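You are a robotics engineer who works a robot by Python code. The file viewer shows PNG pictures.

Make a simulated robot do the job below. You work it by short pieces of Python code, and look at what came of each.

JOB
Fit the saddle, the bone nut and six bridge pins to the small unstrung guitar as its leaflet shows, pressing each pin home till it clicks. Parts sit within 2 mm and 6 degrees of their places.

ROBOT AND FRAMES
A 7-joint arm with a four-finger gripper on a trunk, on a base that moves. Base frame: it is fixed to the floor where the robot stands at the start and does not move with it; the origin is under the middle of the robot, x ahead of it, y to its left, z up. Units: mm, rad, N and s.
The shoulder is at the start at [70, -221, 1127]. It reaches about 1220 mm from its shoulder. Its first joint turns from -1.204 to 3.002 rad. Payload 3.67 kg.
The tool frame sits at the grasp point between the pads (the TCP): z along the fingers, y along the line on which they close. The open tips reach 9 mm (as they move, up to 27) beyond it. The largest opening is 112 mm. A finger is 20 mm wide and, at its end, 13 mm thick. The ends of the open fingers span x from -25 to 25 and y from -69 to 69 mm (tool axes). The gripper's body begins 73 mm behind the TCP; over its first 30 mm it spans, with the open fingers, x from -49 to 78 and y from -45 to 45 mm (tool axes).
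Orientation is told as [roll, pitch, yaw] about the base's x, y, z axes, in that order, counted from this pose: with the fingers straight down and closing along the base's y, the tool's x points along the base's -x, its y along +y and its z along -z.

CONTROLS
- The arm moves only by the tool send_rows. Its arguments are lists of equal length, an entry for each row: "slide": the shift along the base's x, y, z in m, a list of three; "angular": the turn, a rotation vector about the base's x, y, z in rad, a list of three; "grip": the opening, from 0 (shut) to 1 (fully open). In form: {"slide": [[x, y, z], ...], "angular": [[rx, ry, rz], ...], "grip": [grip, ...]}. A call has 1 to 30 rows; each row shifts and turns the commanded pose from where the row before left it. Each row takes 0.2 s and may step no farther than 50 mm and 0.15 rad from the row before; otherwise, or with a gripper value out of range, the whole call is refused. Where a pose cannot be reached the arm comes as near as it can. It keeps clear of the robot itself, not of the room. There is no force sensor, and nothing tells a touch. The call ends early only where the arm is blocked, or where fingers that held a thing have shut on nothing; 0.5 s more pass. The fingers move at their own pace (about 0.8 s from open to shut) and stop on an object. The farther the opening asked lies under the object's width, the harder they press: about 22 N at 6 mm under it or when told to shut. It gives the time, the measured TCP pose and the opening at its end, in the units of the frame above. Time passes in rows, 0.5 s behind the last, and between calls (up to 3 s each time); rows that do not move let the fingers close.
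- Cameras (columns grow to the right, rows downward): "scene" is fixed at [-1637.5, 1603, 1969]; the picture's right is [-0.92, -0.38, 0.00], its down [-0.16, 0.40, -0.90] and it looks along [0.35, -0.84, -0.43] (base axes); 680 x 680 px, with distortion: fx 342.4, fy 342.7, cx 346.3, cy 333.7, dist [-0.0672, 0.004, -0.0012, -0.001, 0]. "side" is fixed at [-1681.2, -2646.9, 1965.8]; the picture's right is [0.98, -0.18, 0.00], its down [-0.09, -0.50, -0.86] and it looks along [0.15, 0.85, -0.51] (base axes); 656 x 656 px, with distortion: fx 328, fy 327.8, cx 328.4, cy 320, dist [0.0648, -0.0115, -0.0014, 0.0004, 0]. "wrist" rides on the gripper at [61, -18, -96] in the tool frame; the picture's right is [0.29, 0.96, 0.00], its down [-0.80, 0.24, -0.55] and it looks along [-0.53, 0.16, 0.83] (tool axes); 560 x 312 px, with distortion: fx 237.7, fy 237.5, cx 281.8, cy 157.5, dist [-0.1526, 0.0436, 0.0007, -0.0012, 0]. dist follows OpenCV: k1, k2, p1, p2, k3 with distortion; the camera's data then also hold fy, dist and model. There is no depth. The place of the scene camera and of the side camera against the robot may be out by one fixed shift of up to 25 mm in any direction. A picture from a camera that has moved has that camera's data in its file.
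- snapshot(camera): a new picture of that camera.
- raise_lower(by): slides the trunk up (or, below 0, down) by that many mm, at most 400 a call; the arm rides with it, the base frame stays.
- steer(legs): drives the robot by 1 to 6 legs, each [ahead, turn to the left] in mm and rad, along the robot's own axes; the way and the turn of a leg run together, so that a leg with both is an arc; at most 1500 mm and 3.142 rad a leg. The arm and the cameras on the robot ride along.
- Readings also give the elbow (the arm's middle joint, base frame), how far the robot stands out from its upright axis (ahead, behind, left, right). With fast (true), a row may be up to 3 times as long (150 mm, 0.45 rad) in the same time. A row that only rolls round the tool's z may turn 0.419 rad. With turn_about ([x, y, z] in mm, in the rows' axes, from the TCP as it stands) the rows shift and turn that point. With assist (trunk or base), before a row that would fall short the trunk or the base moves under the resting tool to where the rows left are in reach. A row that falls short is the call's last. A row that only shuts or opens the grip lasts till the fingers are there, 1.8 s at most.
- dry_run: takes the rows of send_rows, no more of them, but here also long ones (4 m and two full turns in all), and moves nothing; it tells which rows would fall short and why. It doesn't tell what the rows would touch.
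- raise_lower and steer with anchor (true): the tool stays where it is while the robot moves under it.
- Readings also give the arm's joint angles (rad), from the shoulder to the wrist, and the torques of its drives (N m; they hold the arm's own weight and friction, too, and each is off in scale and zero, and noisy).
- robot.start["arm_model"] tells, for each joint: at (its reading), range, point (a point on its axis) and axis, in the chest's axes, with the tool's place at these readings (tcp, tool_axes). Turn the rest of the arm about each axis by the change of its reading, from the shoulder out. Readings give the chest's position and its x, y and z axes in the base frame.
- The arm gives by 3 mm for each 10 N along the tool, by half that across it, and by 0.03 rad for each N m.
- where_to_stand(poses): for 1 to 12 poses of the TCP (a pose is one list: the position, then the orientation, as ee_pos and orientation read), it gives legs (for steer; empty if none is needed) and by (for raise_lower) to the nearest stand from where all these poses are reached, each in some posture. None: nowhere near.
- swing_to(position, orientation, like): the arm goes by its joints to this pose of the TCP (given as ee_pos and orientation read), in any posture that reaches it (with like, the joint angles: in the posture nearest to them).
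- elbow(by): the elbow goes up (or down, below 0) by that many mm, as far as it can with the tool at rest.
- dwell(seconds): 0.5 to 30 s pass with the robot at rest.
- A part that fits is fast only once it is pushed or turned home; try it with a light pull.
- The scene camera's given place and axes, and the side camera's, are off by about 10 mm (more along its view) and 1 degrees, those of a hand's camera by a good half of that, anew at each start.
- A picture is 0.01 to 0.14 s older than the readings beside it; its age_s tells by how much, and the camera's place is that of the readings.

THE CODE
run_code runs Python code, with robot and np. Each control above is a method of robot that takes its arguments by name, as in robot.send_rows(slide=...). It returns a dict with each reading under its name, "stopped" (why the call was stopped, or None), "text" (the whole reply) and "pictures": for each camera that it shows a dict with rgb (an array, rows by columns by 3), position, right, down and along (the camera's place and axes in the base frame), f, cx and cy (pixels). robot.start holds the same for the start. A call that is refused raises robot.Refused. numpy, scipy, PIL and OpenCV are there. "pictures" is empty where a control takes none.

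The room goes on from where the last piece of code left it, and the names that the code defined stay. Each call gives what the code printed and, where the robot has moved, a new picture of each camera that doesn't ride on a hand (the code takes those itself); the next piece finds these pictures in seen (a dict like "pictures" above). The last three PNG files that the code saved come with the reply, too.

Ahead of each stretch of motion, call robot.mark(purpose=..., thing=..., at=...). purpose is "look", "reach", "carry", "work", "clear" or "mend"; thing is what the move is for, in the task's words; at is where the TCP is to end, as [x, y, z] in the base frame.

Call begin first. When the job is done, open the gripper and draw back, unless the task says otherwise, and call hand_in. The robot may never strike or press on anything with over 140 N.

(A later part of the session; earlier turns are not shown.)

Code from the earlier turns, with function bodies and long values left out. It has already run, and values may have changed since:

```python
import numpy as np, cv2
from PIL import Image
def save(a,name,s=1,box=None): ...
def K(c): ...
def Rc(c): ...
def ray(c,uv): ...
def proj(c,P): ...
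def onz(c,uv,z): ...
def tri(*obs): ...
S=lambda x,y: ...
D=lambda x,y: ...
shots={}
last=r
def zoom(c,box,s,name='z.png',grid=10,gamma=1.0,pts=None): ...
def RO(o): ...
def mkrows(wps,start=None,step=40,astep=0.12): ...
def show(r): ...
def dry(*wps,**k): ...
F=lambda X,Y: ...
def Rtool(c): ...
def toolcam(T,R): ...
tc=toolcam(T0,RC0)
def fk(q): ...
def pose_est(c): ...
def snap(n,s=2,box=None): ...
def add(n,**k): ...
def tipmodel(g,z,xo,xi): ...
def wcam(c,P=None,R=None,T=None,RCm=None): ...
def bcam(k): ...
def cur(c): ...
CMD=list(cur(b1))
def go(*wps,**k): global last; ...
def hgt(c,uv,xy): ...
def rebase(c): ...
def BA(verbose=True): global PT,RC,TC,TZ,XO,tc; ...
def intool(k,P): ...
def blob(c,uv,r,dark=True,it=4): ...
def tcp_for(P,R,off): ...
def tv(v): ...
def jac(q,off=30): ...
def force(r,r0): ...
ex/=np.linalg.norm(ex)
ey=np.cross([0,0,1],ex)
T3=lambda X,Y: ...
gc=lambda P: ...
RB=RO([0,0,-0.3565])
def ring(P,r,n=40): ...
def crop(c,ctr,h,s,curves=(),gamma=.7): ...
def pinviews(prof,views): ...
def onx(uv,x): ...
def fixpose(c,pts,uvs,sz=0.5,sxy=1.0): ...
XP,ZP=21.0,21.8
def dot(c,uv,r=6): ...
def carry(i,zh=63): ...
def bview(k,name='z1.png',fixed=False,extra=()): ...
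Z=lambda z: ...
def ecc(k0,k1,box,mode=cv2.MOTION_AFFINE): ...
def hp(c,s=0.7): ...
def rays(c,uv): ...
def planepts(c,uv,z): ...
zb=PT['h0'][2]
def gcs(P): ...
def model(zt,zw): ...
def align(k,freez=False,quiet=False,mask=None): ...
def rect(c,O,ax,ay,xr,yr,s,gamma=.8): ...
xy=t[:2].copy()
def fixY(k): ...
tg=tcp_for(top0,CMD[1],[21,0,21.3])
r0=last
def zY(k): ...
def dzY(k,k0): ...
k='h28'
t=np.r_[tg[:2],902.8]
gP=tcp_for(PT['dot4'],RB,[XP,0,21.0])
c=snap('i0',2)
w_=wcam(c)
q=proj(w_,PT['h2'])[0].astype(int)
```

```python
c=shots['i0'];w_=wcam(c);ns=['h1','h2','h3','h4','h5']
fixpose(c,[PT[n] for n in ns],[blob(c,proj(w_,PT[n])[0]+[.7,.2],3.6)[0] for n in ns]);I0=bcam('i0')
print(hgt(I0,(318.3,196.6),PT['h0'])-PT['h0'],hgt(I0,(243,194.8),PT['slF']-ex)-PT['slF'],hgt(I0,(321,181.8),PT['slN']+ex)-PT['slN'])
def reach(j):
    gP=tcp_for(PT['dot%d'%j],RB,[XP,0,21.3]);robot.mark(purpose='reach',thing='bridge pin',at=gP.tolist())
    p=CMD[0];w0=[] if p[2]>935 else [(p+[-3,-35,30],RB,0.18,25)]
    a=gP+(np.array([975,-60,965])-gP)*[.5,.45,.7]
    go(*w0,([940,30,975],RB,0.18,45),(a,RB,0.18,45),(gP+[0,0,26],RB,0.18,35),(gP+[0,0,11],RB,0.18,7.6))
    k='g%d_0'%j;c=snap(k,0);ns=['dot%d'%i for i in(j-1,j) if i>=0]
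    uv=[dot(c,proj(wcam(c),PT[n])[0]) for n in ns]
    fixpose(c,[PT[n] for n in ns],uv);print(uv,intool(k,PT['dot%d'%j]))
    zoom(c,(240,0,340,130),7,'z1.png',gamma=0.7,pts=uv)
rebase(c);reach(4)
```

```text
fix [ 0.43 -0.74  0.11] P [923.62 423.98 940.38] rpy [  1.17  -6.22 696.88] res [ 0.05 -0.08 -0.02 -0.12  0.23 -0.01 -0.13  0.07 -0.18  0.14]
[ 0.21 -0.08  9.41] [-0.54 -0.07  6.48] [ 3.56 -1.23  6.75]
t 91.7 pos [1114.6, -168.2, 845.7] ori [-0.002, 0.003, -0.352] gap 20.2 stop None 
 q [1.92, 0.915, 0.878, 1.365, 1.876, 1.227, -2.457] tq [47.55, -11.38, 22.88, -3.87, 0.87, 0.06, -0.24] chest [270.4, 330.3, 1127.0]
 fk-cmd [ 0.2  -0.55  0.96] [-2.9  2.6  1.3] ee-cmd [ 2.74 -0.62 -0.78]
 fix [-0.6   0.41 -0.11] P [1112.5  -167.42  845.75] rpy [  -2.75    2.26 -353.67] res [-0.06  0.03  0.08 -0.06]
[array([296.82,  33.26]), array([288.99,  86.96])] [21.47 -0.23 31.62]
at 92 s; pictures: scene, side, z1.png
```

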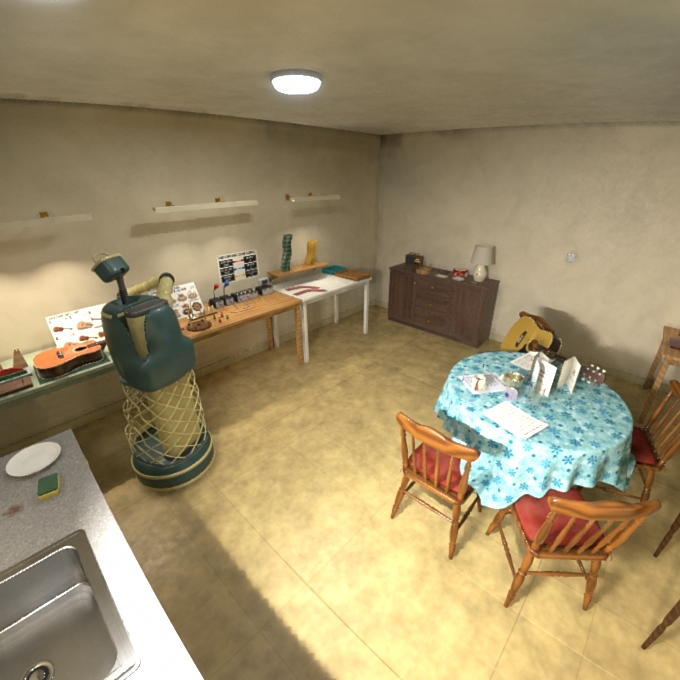

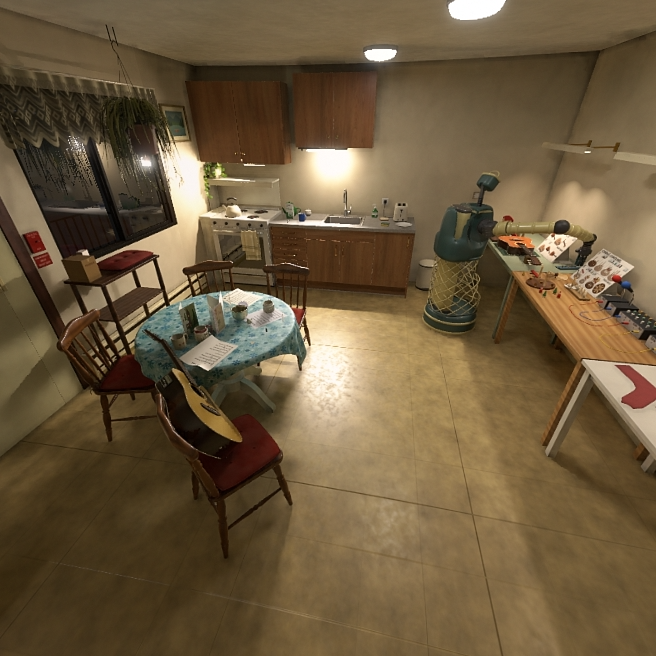

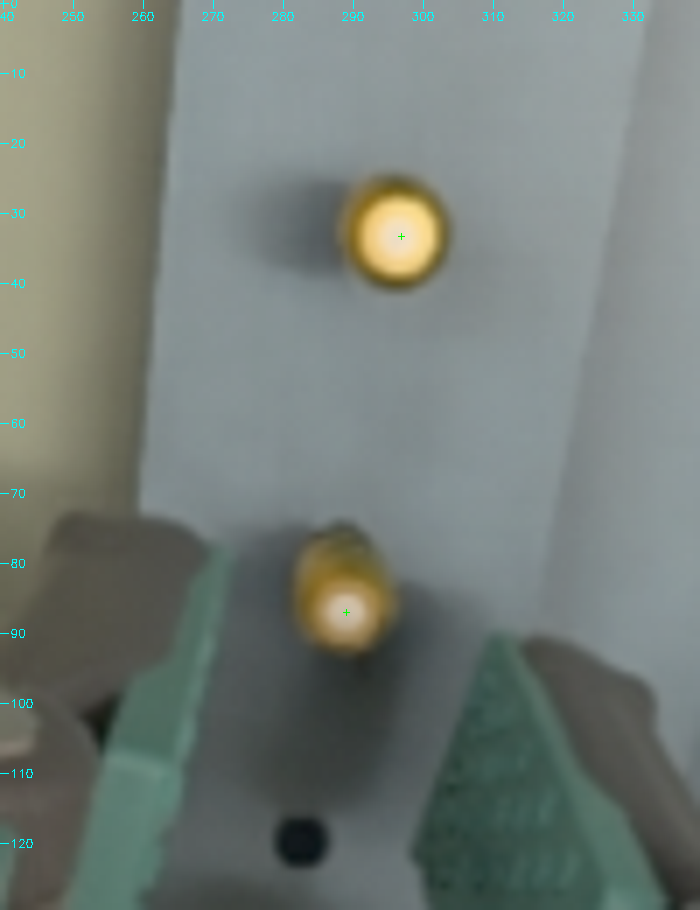

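```python
def pick(j,i):
    rebase(shots['g%d_0'%j]);gP=tcp_for(PT['dot%d'%j],CMD[1],[XP,0,21.3])
    go((gP,None,0.18,5.5),(gP,None,0.18),(gP,None,0))
    assert 7<last['finger_gap']<8.6
    c=snap('g%d_1'%j,0);print('dot',dot(c,(289.6,93.6),5))
    robot.mark(purpose='carry',thing='bridge pin',at=tcp_for(PT['h%d'%i],RB,[XP,0,38]).tolist())
    tH=tcp_for(PT['h%d'%i],RB,[XP,0,57])
    p=gP+[0,0,35];a=p+(np.array([975,-60,975])-p)*[.6,.5,.75]
    go((gP+[0,0,15],None,0,5),(p,None,0,20),(a,RB,0,47),([950,20,985],RB,0,47),(tH+[-4,-50,42],RB,0,47),(tH+[0,0,12],RB,0,30),(tH,RB,0,6))
    hover(i,'p%d_0'%i)
def hover(i,k):
    c=snap(k,0);align(k);d=dot(c,(289.6,93.6),5);print('hole in tool',intool(k,PT['h%d'%i]),'dot',d,onz(tc,d,21.3))
    zoom(c,(255,40,325,110),14,'z1.png',gamma=0.5,pts=list(proj(bcam(k),[PT['h%d'%i]]+[PT['h%d'%n]+[0,0,9.5] for n in range(i)]))+list(proj(tc,ring(np.array([XP,0,51]),2,9))))
pick(4,1)
```

```text
t 92.8 pos [1112.9, -167.8, 834.5] ori [-0.002, 0.005, -0.352] gap 8.2 stop None 
 q [1.906, 0.913, 0.876, 1.363, 1.876, 1.215, -2.459] tq [47.53, -12.29, 24.27, -3.07, 0.86, -0.04, -0.32] chest [270.6, 330.3, 1126.9]
 fk-cmd [-0.91 -0.15  0.83] [0.4 3.  0.2] ee-cmd [ 0.95 -0.31 -0.93]
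dot [289.48  93.42]
t 98.2 pos [972.3, 503.0, 932.3] ori [-0.004, 0.003, -0.352] gap 8.2 stop None 
 q [1.97, 0.141, 1.124, 1.618, 1.983, 1.199, -1.477] tq [51.64, 7.63, 23.3, -6.08, 0.92, 0.11, -0.28] chest [269.4, 332.2, 1127.2]
 fk-cmd [-0.13  0.6   0.11] [-2.1  5.7  5.2] ee-cmd [0.8  1.06 1.37]
p1_0 Pb [972.12 503.41 930.98] d [-0.04  0.18 -0.04 -0.22  1.77  1.17] rms 0.43 7186
hole in tool [20.74 -1.23 57.18] dot [289.56  93.74] [20.93 -0.11 21.3 ]
at 98 s; pictures: scene, side, z1.png
```

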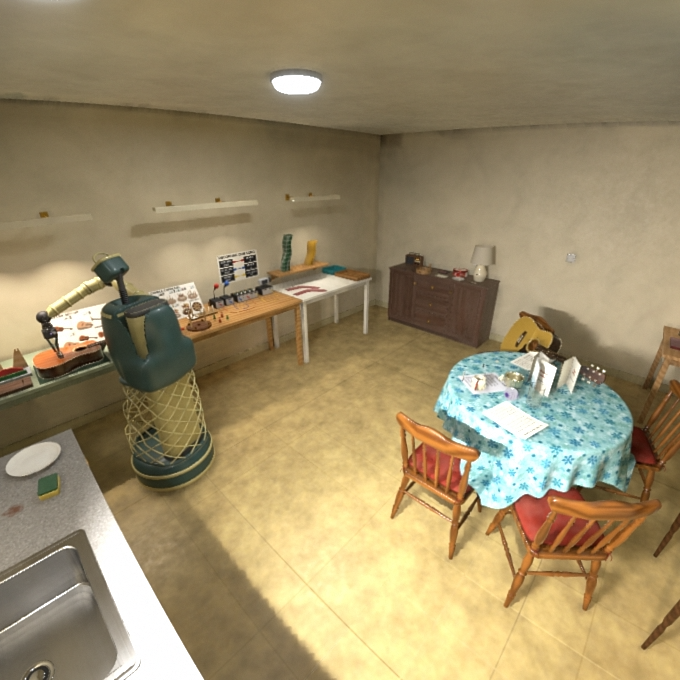

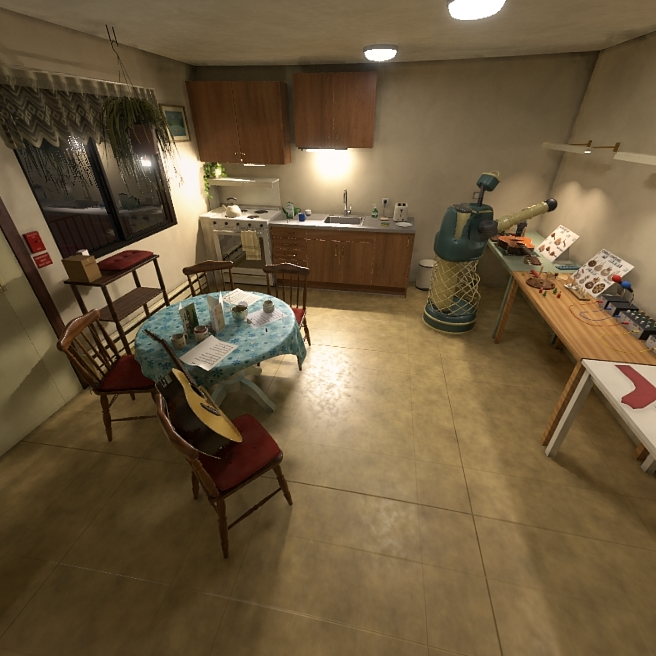

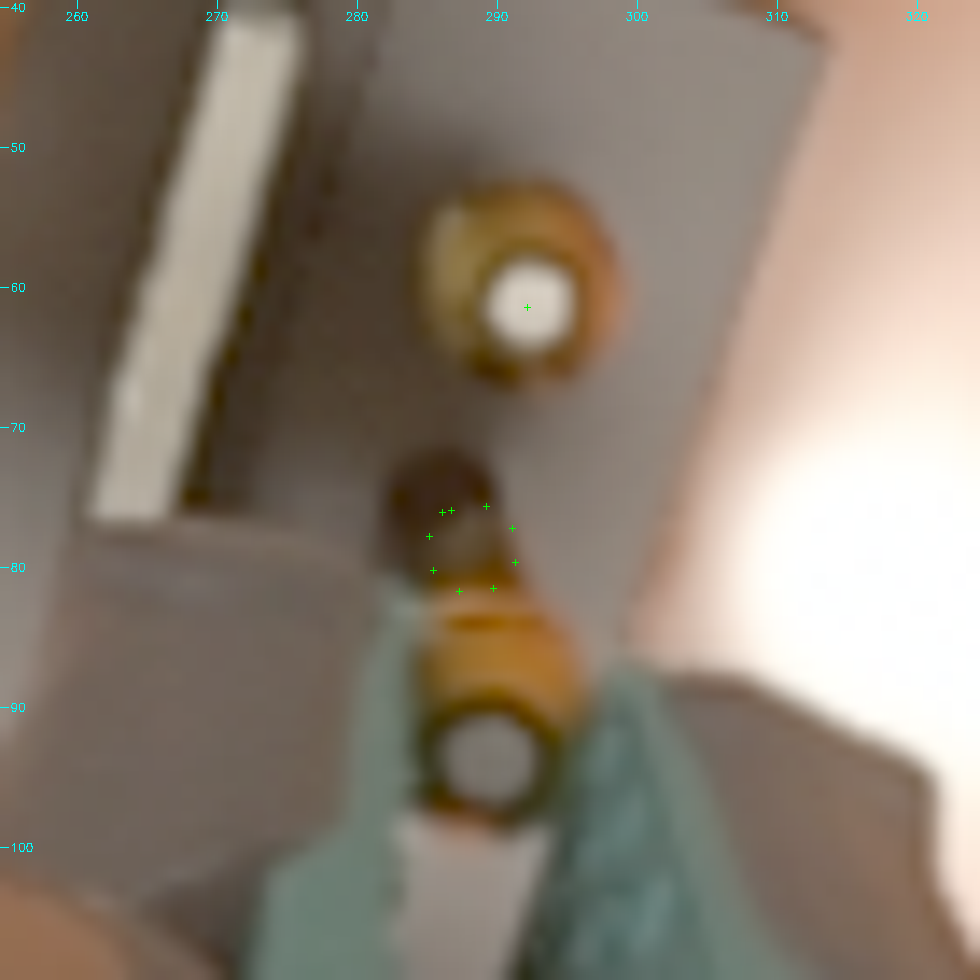

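```python
def insert(i,tip=(20.95,-0.1)):
    global xy,r0
    H=PT['h%d'%i];k='p%d_0'%i;rebase(shots[k]);tip=np.array(tip)
    e=intool(k,H)[:2]-tip
    if np.linalg.norm(e)>0.45:
        go((tcp_for(H,CMD[1],[*tip,53.5]),None,0,2));k='p%d_1'%i;hover(i,k);rebase(shots[k]);e=intool(k,H)[:2]-tip
        if np.linalg.norm(e)>0.9: print('off',e);return False
    r0=last;xy=tcp_for(H,CMD[1],[*tip,48])[:2]
    go((Z(zb+52.5),None,0,3),(Z(zb+47),None,0,2.8),(Z(zb+37),None,0,3.4));f=force(last,r0)
    k='p%d_2'%i;hover(i,k);print('F',f)
    return intool(k,H)[2]<40 and np.linalg.norm(dot(shots[k],(289.6,93.6),5)-dot(shots['p%d_0'%i],(289.6,93.6),5))<0.8
def press(i,zc=898):
    global xy,r0
    H=PT['h%d'%i];p=CMD[0].copy();t=tcp_for(H,CMD[1],[19.5,-1.5,36])
    robot.mark(purpose='work',thing='bridge pin',at=t.tolist());xy=t[:2]
    go((p,None,0.14),(p,None,0.14),(p+[0,0,6],None,0.14),(Z(zb+49),None,0.14),(Z(zb+49),None,0.14),(Z(zb+49),None,0));r0=last
    assert last['finger_gap']<1
    go((Z(zc),None,0,3.2));f=force(last,r0);k='p%d_3'%i;snap(k,0);align(k);print('PRESS F',f,'hole in tool',intool(k,H))
    bview(k,'z2.png',fixed=True)
ok=insert(1,(20.95,-0.15));print(ok)
if ok: press(1,895)
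```

```text
t 99.1 pos [972.0, 501.7, 927.3] ori [-0.004, 0.005, -0.352] gap 8.2 stop None 
 q [1.967, 0.143, 1.121, 1.621, 1.979, 1.194, -1.475] tq [51.98, 7.16, 23.46, -6.68, 0.69, -0.02, -0.27] chest [269.4, 331.9, 1127.2]
 fk-cmd [-0.57 -1.17  0.23] [ 1.1 -1.4 -1.4] ee-cmd [ 0.08 -0.62 -0.01]
p1_1 Pb [971.87 501.4  927.28] d [-0.25 -0.26 -0.09 -0.82  1.32  0.41] rms 0.37 7162
hole in tool [21.21  0.69 53.47] dot [289.57  93.74] [20.93 -0.11 21.3 ]
t 100.5 pos [970.9, 501.8, 912.7] ori [0.0, -0.001, -0.359] gap 8.2 stop None 
 q [1.955, 0.138, 1.108, 1.625, 1.96, 1.175, -1.456] tq [49.29, 6.77, 21.77, -4.74, 0.98, -0.26, -0.24] chest [269.2, 331.8, 1127.2]
 fk-cmd [-0.57 -1.03  1.78] [-0.4 -7.7 -9.1] ee-cmd [-0.97 -0.47  1.77]
p1_2 Pb [971.4  502.56 912.74] d [ 0.24  0.72  0.08  0.11 -0.38  0.13] rms 0.42 6935
hole in tool [20.74 -0.6  38.78] dot [289.62  93.96] [20.83 -0.05 21.3 ]
F [ 0.88 -0.94  4.52]
True
t 102.4 pos [971.6, 505.6, 923.3] ori [0.002, 0.001, -0.359] gap 0.1 stop None 
 q [1.963, 0.138, 1.119, 1.621, 1.969, 1.185, -1.457] tq [52.31, 8.63, 24.57, -4.74, 0.83, 0.0, -0.38] chest [269.4, 331.9, 1127.2]
 fk-cmd [0.58 0.21 0.45] [  3.2  -8.3 -10.9] ee-cmd [0.71 1.58 0.37]
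t 104.5 pos [972.3, 504.3, 907.5] ori [0.004, 0.01, -0.36] gap 0.1 stop None 
 q [1.948, 0.134, 1.107, 1.614, 1.972, 1.168, -1.466] tq [29.12, 1.72, 7.25, 0.21, 0.54, -0.21, -0.32] chest [268.6, 330.6, 1126.6]
 fk-cmd [ 1.48  0.79 14.27] [ 9.7  3.6 -9.9] ee-cmd [ 1.41  0.28 12.5 ]
p1_3 Pb [971.1  504.33 908.91] d [-0.79 -0.2   0.28  0.09  0.81  0.53] rms 0.4 6960
PRESS F [-1.3  -0.78 38.48] hole in tool [19.34 -2.32 35.21]
at 105 s; pictures: scene, side, z1.png, z2.png
```

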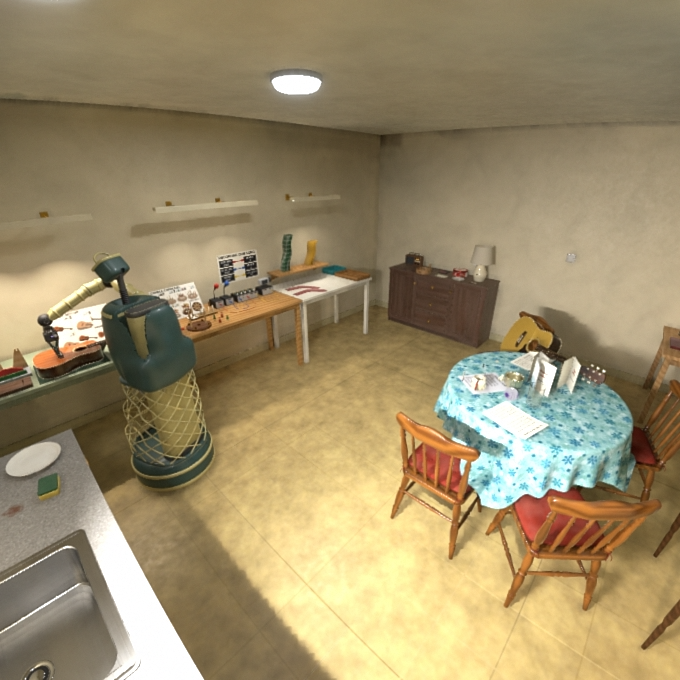

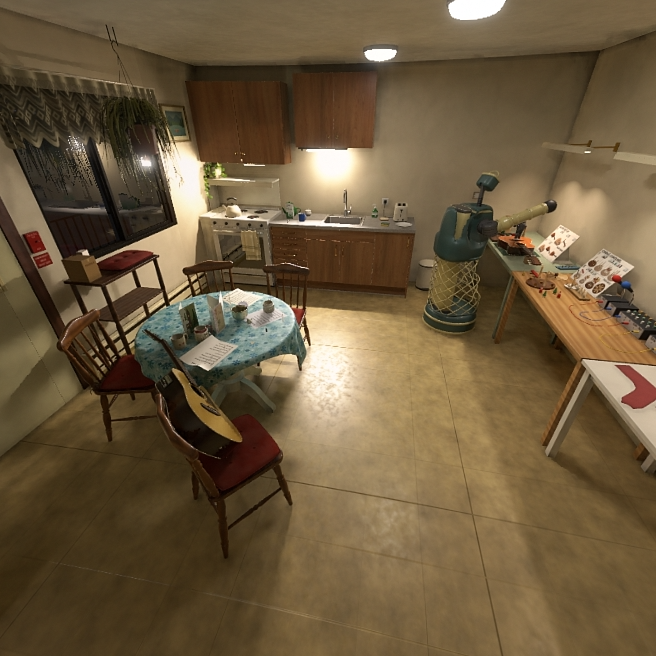

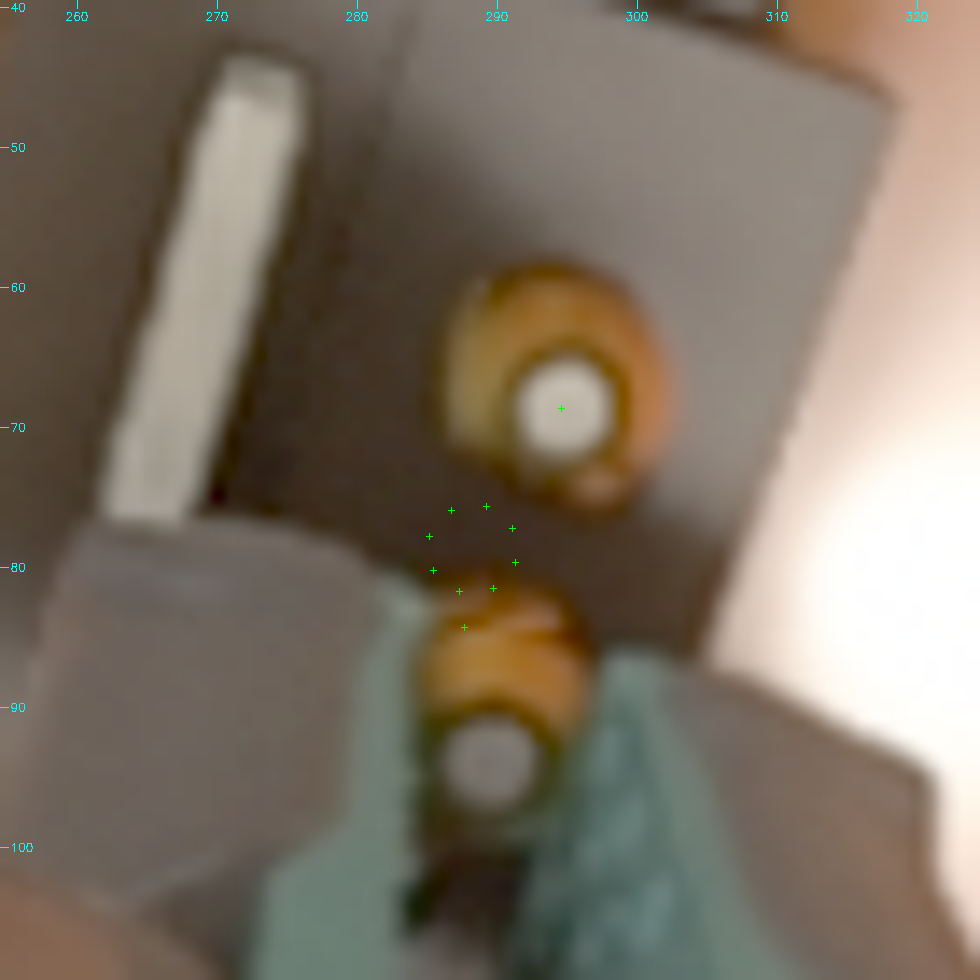

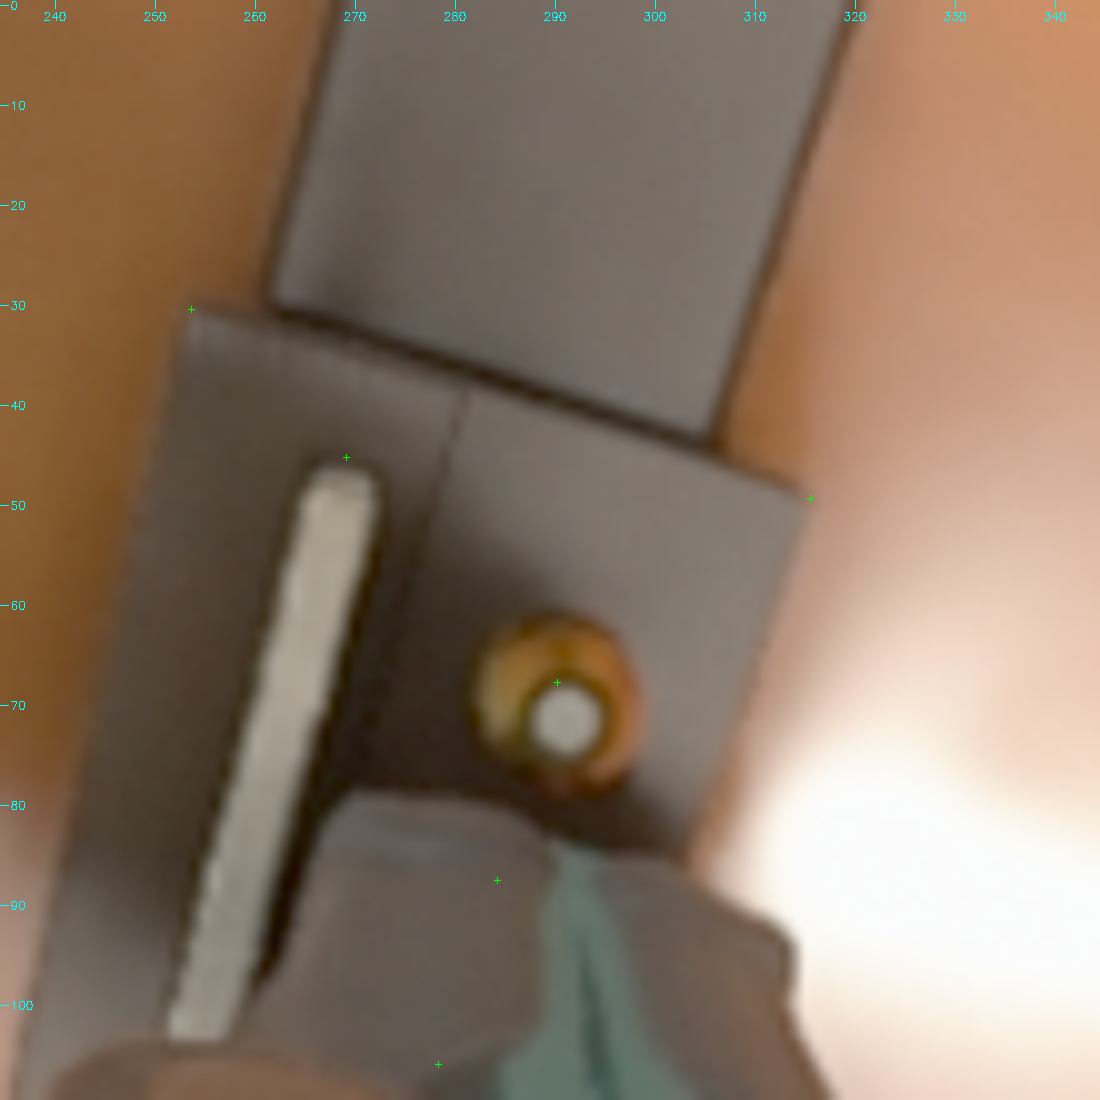

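```python
def leave(i):
    robot.mark(purpose='clear',thing='bridge pin',at=Z(930).tolist())
    go((Z(914),None,0,7),(Z(930),None,0.18,8))
    k='p%d_4'%i;c=snap(k,0);align(k);B=bcam(k);uvs=[]
    for n in range(i+1):
        H=PT['h%d'%n];q=proj(B,H+[0,0,9.5])[0]
        if q[1]>8: uv=dot(c,q,4.5);uvs.append(q);print('pin',n,'dot vs home (px)',uv-q,'height',hgt(B,uv,H)[2]-H[2] if n>=i-1 else '')
    zoom(c,(240,0,350,130),8,'z2.png',gamma=0.6,pts=uvs);rebase(c)
leave(1);reach(3)
```

```text
t 106.0 pos [971.3, 504.3, 930.4] ori [0.001, 0.002, -0.36] gap 20.0 stop None 
 q [1.974, 0.141, 1.122, 1.621, 1.981, 1.19, -1.464] tq [51.9, 7.41, 24.7, -5.44, 0.88, 0.11, -0.32] chest [269.9, 332.2, 1127.3]
 fk-cmd [ 0.82 -0.47  2.12] [  5.2  -7.7 -10. ] ee-cmd [0.41 0.28 0.4 ]
p1_4 Pb [970.85 504.01 930.4 ] d [-0.45  0.11 -0.18 -0.44  2.4   2.03] rms 0.38 7327
pin 0 dot vs home (px) [ 0.16 -0.17] height 9.100826240355445
pin 1 dot vs home (px) [ 0.53 -0.25] height 9.021217239691055
t 110.7 pos [1083.2, -163.3, 847.0] ori [-0.004, -0.006, -0.353] gap 20.0 stop None 
 q [1.963, 0.963, 0.848, 1.47, 1.84, 1.21, -2.403] tq [44.42, -14.53, 23.93, -4.62, 0.7, -0.08, -0.22] chest [269.6, 331.3, 1127.5]
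 fk-cmd [-2.06 -0.13 -0.02] [-5.5 -3.6  3. ] ee-cmd [-1.18 -0.86  0.54]
 fix [-0.33  0.15 -0.18] P [1082.88 -162.84  846.23] rpy [  -4.02   -5.56 -353.47] res [-0.01  0.09  0.01 -0.11]
[array([298.35,  37.23]), array([290.45,  90.15])] [19.9   1.09 31.96]
at 111 s; pictures: scene, side, z2.png, z1.png
```

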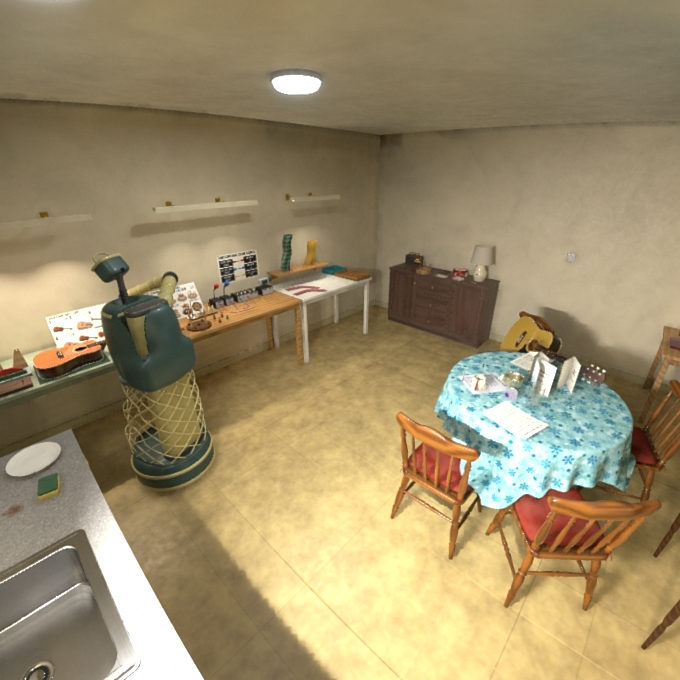

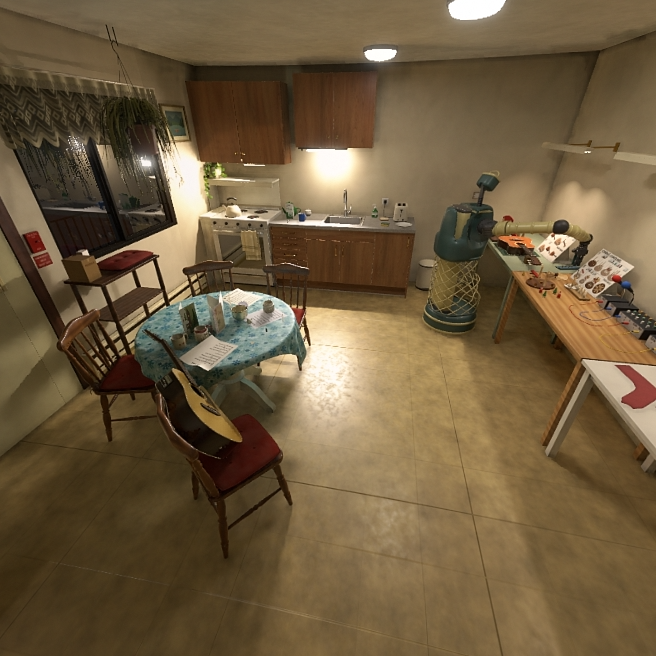

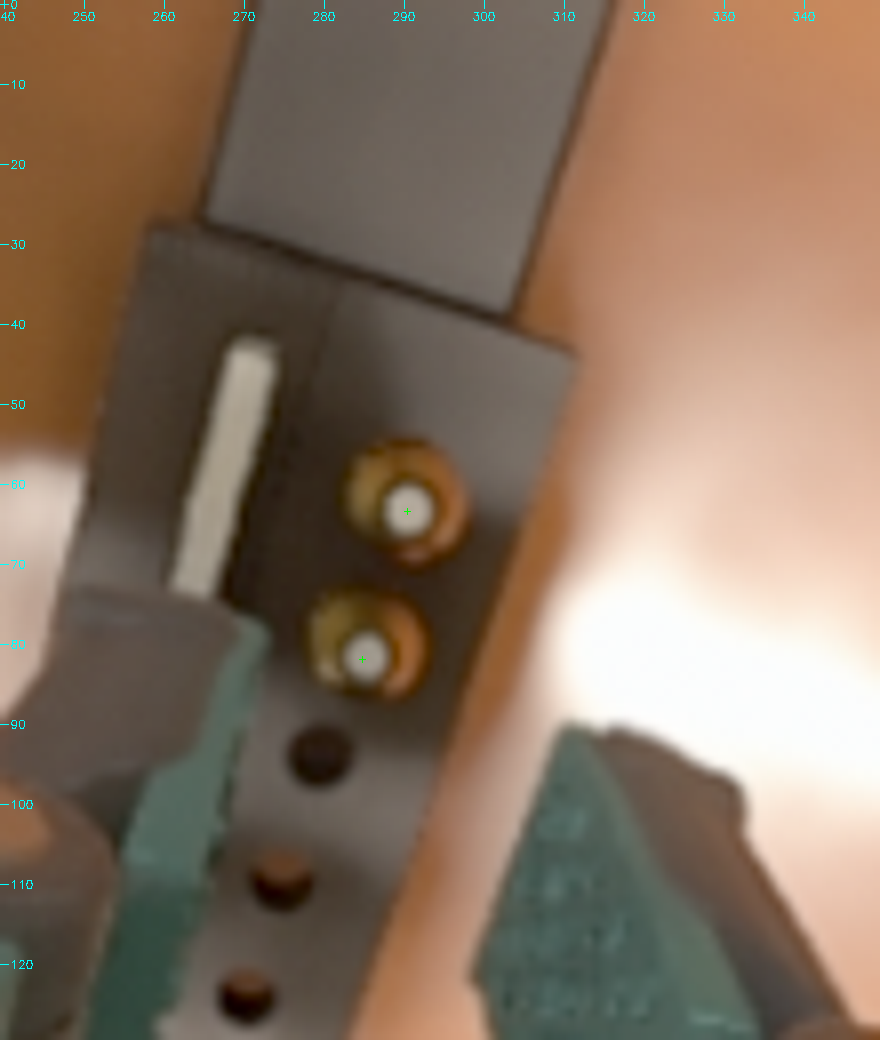

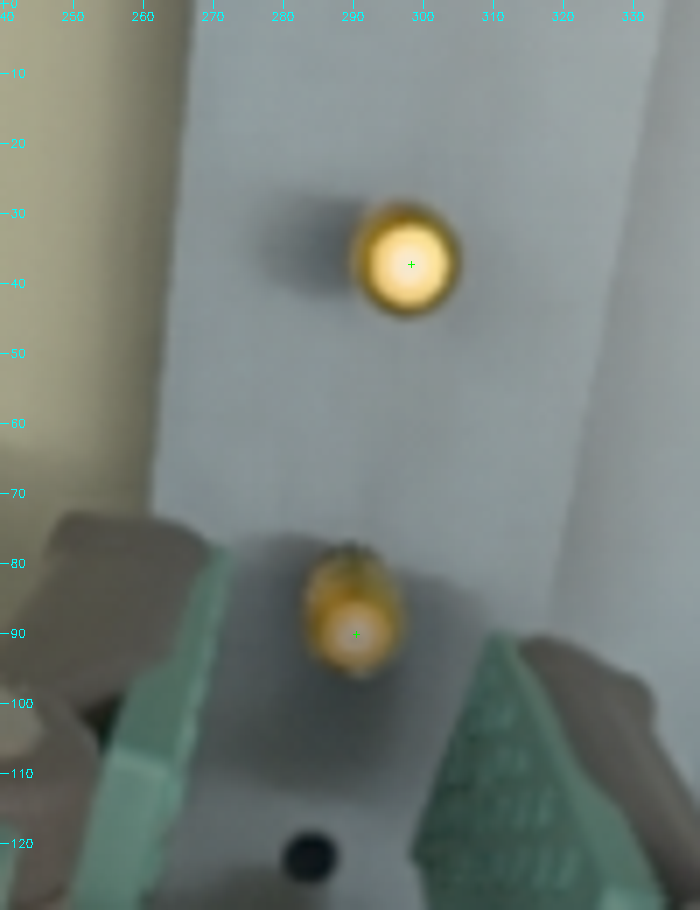

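```python
pick(3,2)
```

```text
t 111.9 pos [1086.0, -161.9, 834.9] ori [-0.004, -0.005, -0.353] gap 7.9 stop None 
 q [1.946, 0.956, 0.848, 1.461, 1.841, 1.196, -2.405] tq [44.21, -13.78, 24.49, -3.31, 0.79, 0.0, -0.21] chest [269.9, 331.1, 1127.5]
 fk-cmd [0.11 0.82 0.22] [1.6 1.1 0.1] ee-cmd [ 1.68  0.36 -0.68]
dot [290.14  92.13]
t 117.5 pos [982.9, 497.9, 931.3] ori [0.005, 0.003, -0.357] gap 7.9 stop None 
 q [1.974, 0.145, 1.11, 1.6, 1.991, 1.187, -1.494] tq [52.33, 8.4, 23.73, -6.5, 0.87, 0.19, -0.44] chest [269.7, 331.2, 1126.4]
 fk-cmd [ 1.68 -0.55  0.56] [ 5.7 -0.2 -5.2] ee-cmd [0.61 0.08 0.37]
p2_0 Pb [982.09 499.39 931.02] d [-1.28  1.29  0.21 -2.94 -1.23  2.83] rms 0.63 5674
hole in tool [20.22 -1.57 57.1 ] dot [290.09  92.58] [21.59 -0.04 21.3 ]
at 118 s; pictures: scene, side, z1.png
```

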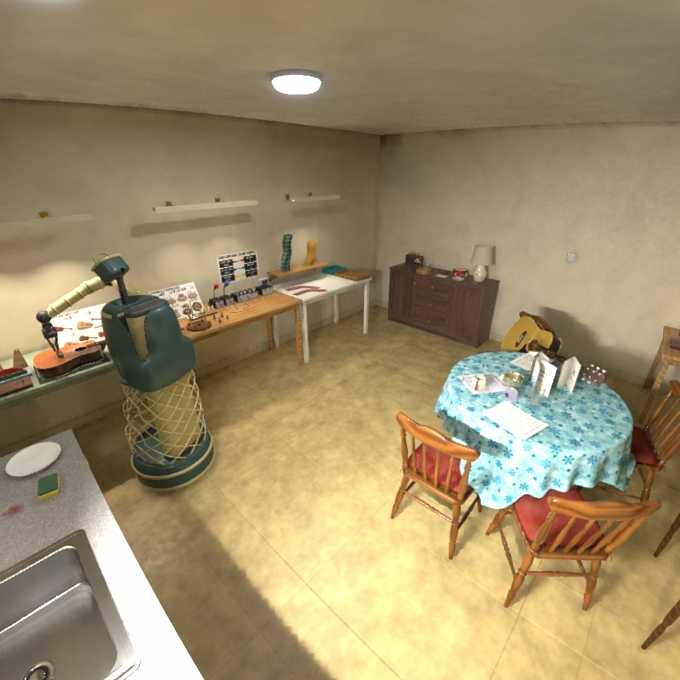

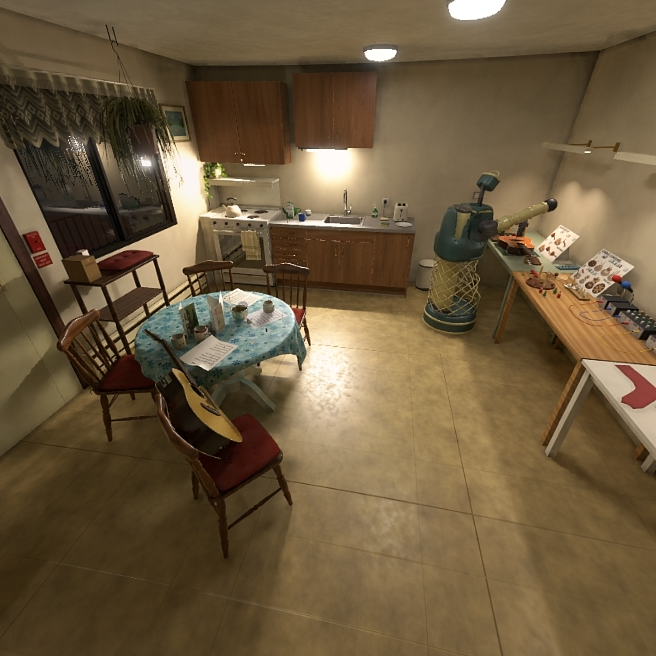

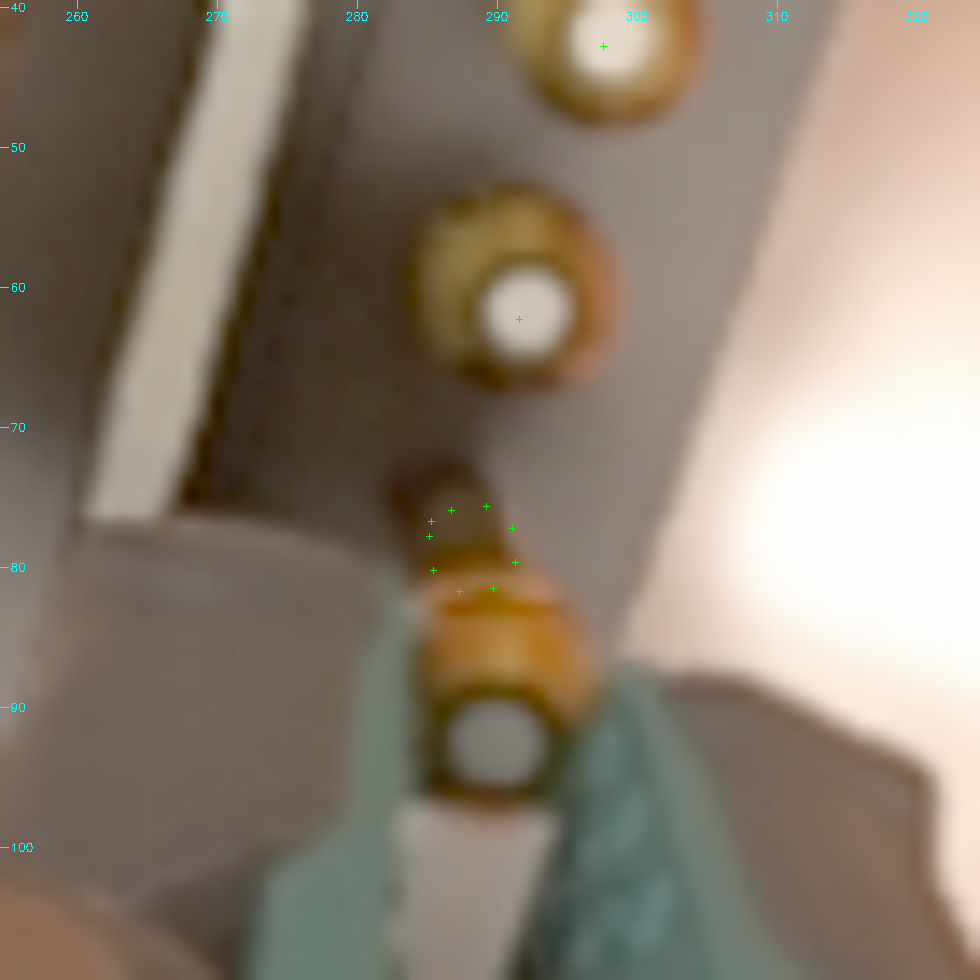

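```python
def fixdots(k,i):
    c=shots[k];B=bcam(k);P=[];uv=[]
    for n in range(i):
        T=PT['h%d'%n]+[0,0,9.3]+ey*0.15;q=proj(B,T)[0]
        if q[1]>8: P.append(T);uv.append(dot(c,q,4.5))
    fixpose(c,P,uv);print('by dots: hole in tool',intool(k,PT['h%d'%i]))
fixdots('p1_0',1);fixdots('p1_2',1);fixdots('p2_0',2)
ims=[robot.snapshot(camera='wrist')['pictures']['wrist']['rgb'].astype(float) for _ in range(8)]
avg=np.mean(ims,0)
def tipview(a):
    a=a[64:102,274:304].astype(np.float32);a=cv2.resize(a,None,fx=14,fy=14,interpolation=cv2.INTER_CUBIC);a=(np.clip(a/110,0,1)**0.6*255).astype(np.uint8)
    for x in range(275,304,5): cv2.putText(a,str(x),(int((x-274+.5)*14)-10,12),0,.35,(0,255,255));a[::14,int((x-274+.5)*14)]=(0,255,255)
    for y in range(65,102,5): cv2.putText(a,str(y),(0,int((y-64+.5)*14)+4),0,.35,(0,255,255));a[int((y-64+.5)*14),::14]=(0,255,255)
    return a
Image.fromarray(np.hstack([tipview(shots['h1']['rgb']),tipview(shots['p1_0']['rgb']),tipview(avg)])).save('z1.png')
```

```text
fix [-0.02  0.1  -0.  ] P [972.15 503.33 931.02] rpy [  -3.64    4.23 -352.08] res [ 0. -0.]
by dots: hole in tool [20.88 -1.23 57.18]
 fix [0.25 0.69 0.02] P [971.4  502.53 912.69] rpy [  -0.87   -1.09 -360.53] res [0.02 0.01]
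by dots: hole in tool [20.74 -0.57 38.73]
 fix [-0.87  0.81 -0.05] P [982.5  498.91 930.77] rpy [   5.24    2.92 -359.77] res [-0.01  0.03  0.03 -0.06]
by dots: hole in tool [20.64 -1.46 56.89]
at 118 s; pictures: z1.png
```

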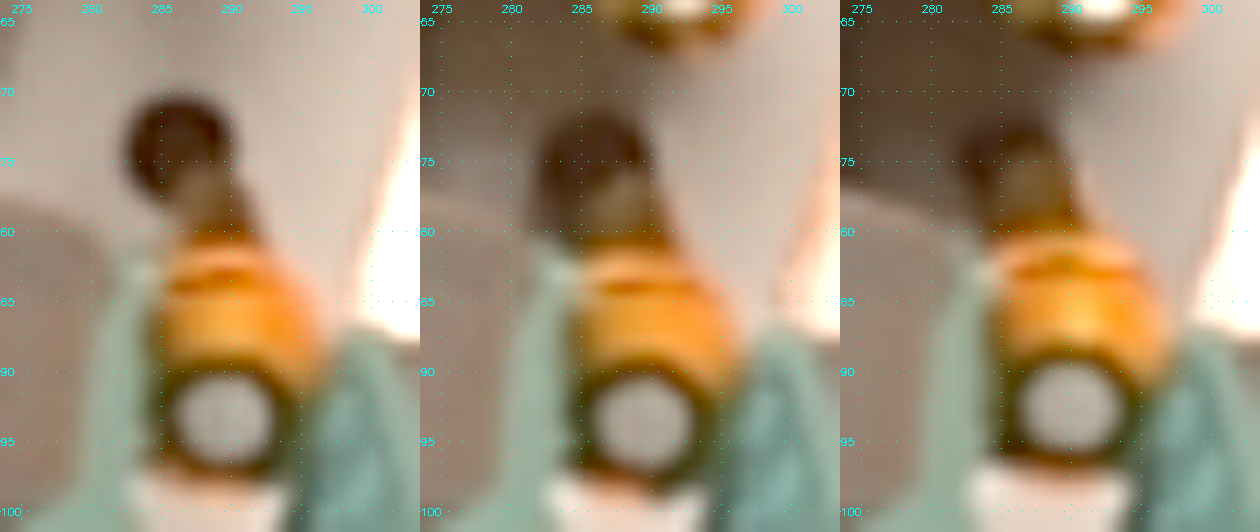

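```python
def hover(i,k):
    c=snap(k,0);align(k,quiet=True);print('by edges',intool(k,PT['h%d'%i]));fixdots(k,i);d=dot(c,(289.6,93.6),5);print('dot',d,onz(tc,d,21.3))
    Image.fromarray(np.hstack([tipview(shots['h1']['rgb']),tipview(shots['p2_0']['rgb']),tipview(c['rgb'])])).save('z1.png')
def insert(i,tip):
    global xy,r0
    H=PT['h%d'%i];k='p%d_0'%i;rebase(shots[k]);tip=np.array(tip)
    e=intool(k,H)[:2]-tip
    if np.linalg.norm(e)>0.7:
        go((tcp_for(H,CMD[1],[*(tip+0.25*e),53.5]),None,0,2));k='p%d_1'%i;hover(i,k);rebase(shots[k]);e=intool(k,H)[:2]-tip
        if np.linalg.norm(e)>1.0: print('off',e);return False
    r0=last;xy=tcp_for(H,CMD[1],[*(tip+0.25*e),48])[:2]
    go((Z(zb+52.5),None,0,3),(Z(zb+47),None,0,2.8),(Z(zb+37),None,0,3.4));f=force(last,r0)
    k='p%d_2'%i;hover(i,k);print('F',f)
    return intool(k,H)[2]<40 and np.linalg.norm(dot(shots[k],(289.6,93.6),5)-dot(shots['p%d_0'%i],(289.6,93.6),5))<0.8
ok=insert(2,(21.5,-0.85));print(ok)
if ok: press(2,900)
```

```text
t 118.2 pos [984.5, 497.6, 927.0] ori [0.004, 0.003, -0.357] gap 7.9 stop None 
 q [1.97, 0.145, 1.108, 1.6, 1.988, 1.185, -1.494] tq [51.69, 7.9, 23.28, -5.24, 0.74, 0.08, -0.35] chest [269.7, 331.3, 1126.4]
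 fk-cmd [ 1.2  -1.62  0.66] [-1.  -0.1 -1.6] ee-cmd [ 1.56 -0.68 -0.37]
by edges [21.48 -1.22 54.04]
 fix [-0.71  0.59  0.02] P [983.53 498.15 927.27] rpy [   4.04    3.16 -359.58] res [ 0.01 -0.07  0.01  0.05]
by dots: hole in tool [21.87 -1.03 53.41]
dot [290.09  92.59] [21.59 -0.04 21.3 ]
t 119.7 pos [982.8, 498.0, 913.0] ori [0.005, 0.005, -0.357] gap 7.9 stop None 
 q [1.955, 0.141, 1.1, 1.6, 1.976, 1.171, -1.489] tq [49.14, 8.13, 21.4, -5.77, 0.49, -0.14, -0.27] chest [269.6, 331.2, 1126.5]
 fk-cmd [ 0.57 -0.62  3.32] [ 1.5  0.8 -1.6] ee-cmd [-0.41 -0.15  2.07]
by edges [20.99 -0.81 38.93]
 fix [-0.76 -0.14 -0.07] P [982.84 498.06 913.22] rpy [   4.96    5.11 -359.48] res [-0.1   0.01  0.1  -0.03]
by dots: hole in tool [21.22 -0.68 39.4 ]
dot [290.23  92.64] [21.58  0.04 21.3 ]
F [-1.47 -0.42  4.23]
True
t 121.6 pos [981.8, 498.8, 923.9] ori [0.005, 0.005, -0.357] gap 0.2 stop None 
 q [1.965, 0.143, 1.11, 1.604, 1.984, 1.182, -1.489] tq [51.48, 8.0, 23.53, -6.05, 0.91, -0.1, -0.35] chest [269.7, 331.3, 1126.4]
 fk-cmd [-0.42 -0.48  1.7 ] [1.8 1.4 0.7] ee-cmd [ 0.35 -0.72  0.97]
t 123.7 pos [983.1, 498.4, 908.8] ori [0.009, 0.014, -0.359] gap 0.2 stop None 
 q [1.951, 0.138, 1.093, 1.599, 1.984, 1.159, -1.496] tq [39.38, 3.61, 13.01, -1.61, 0.63, -0.17, -0.28] chest [268.7, 331.4, 1127.0]
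 fk-cmd [ 0.9  -0.51  8.37] [7.7 9.  1.5] ee-cmd [ 1.65 -1.12  8.8 ]
p2_3 Pb [981.55 499.81 909.2 ] d [-0.91  0.64  0.93 -1.76 -1.47  1.39] rms 0.48 5487
PRESS F [-0.91 -0.11 22.14] hole in tool [19.16 -1.89 35.49]
at 124 s; pictures: scene, side, z1.png, z2.png
```

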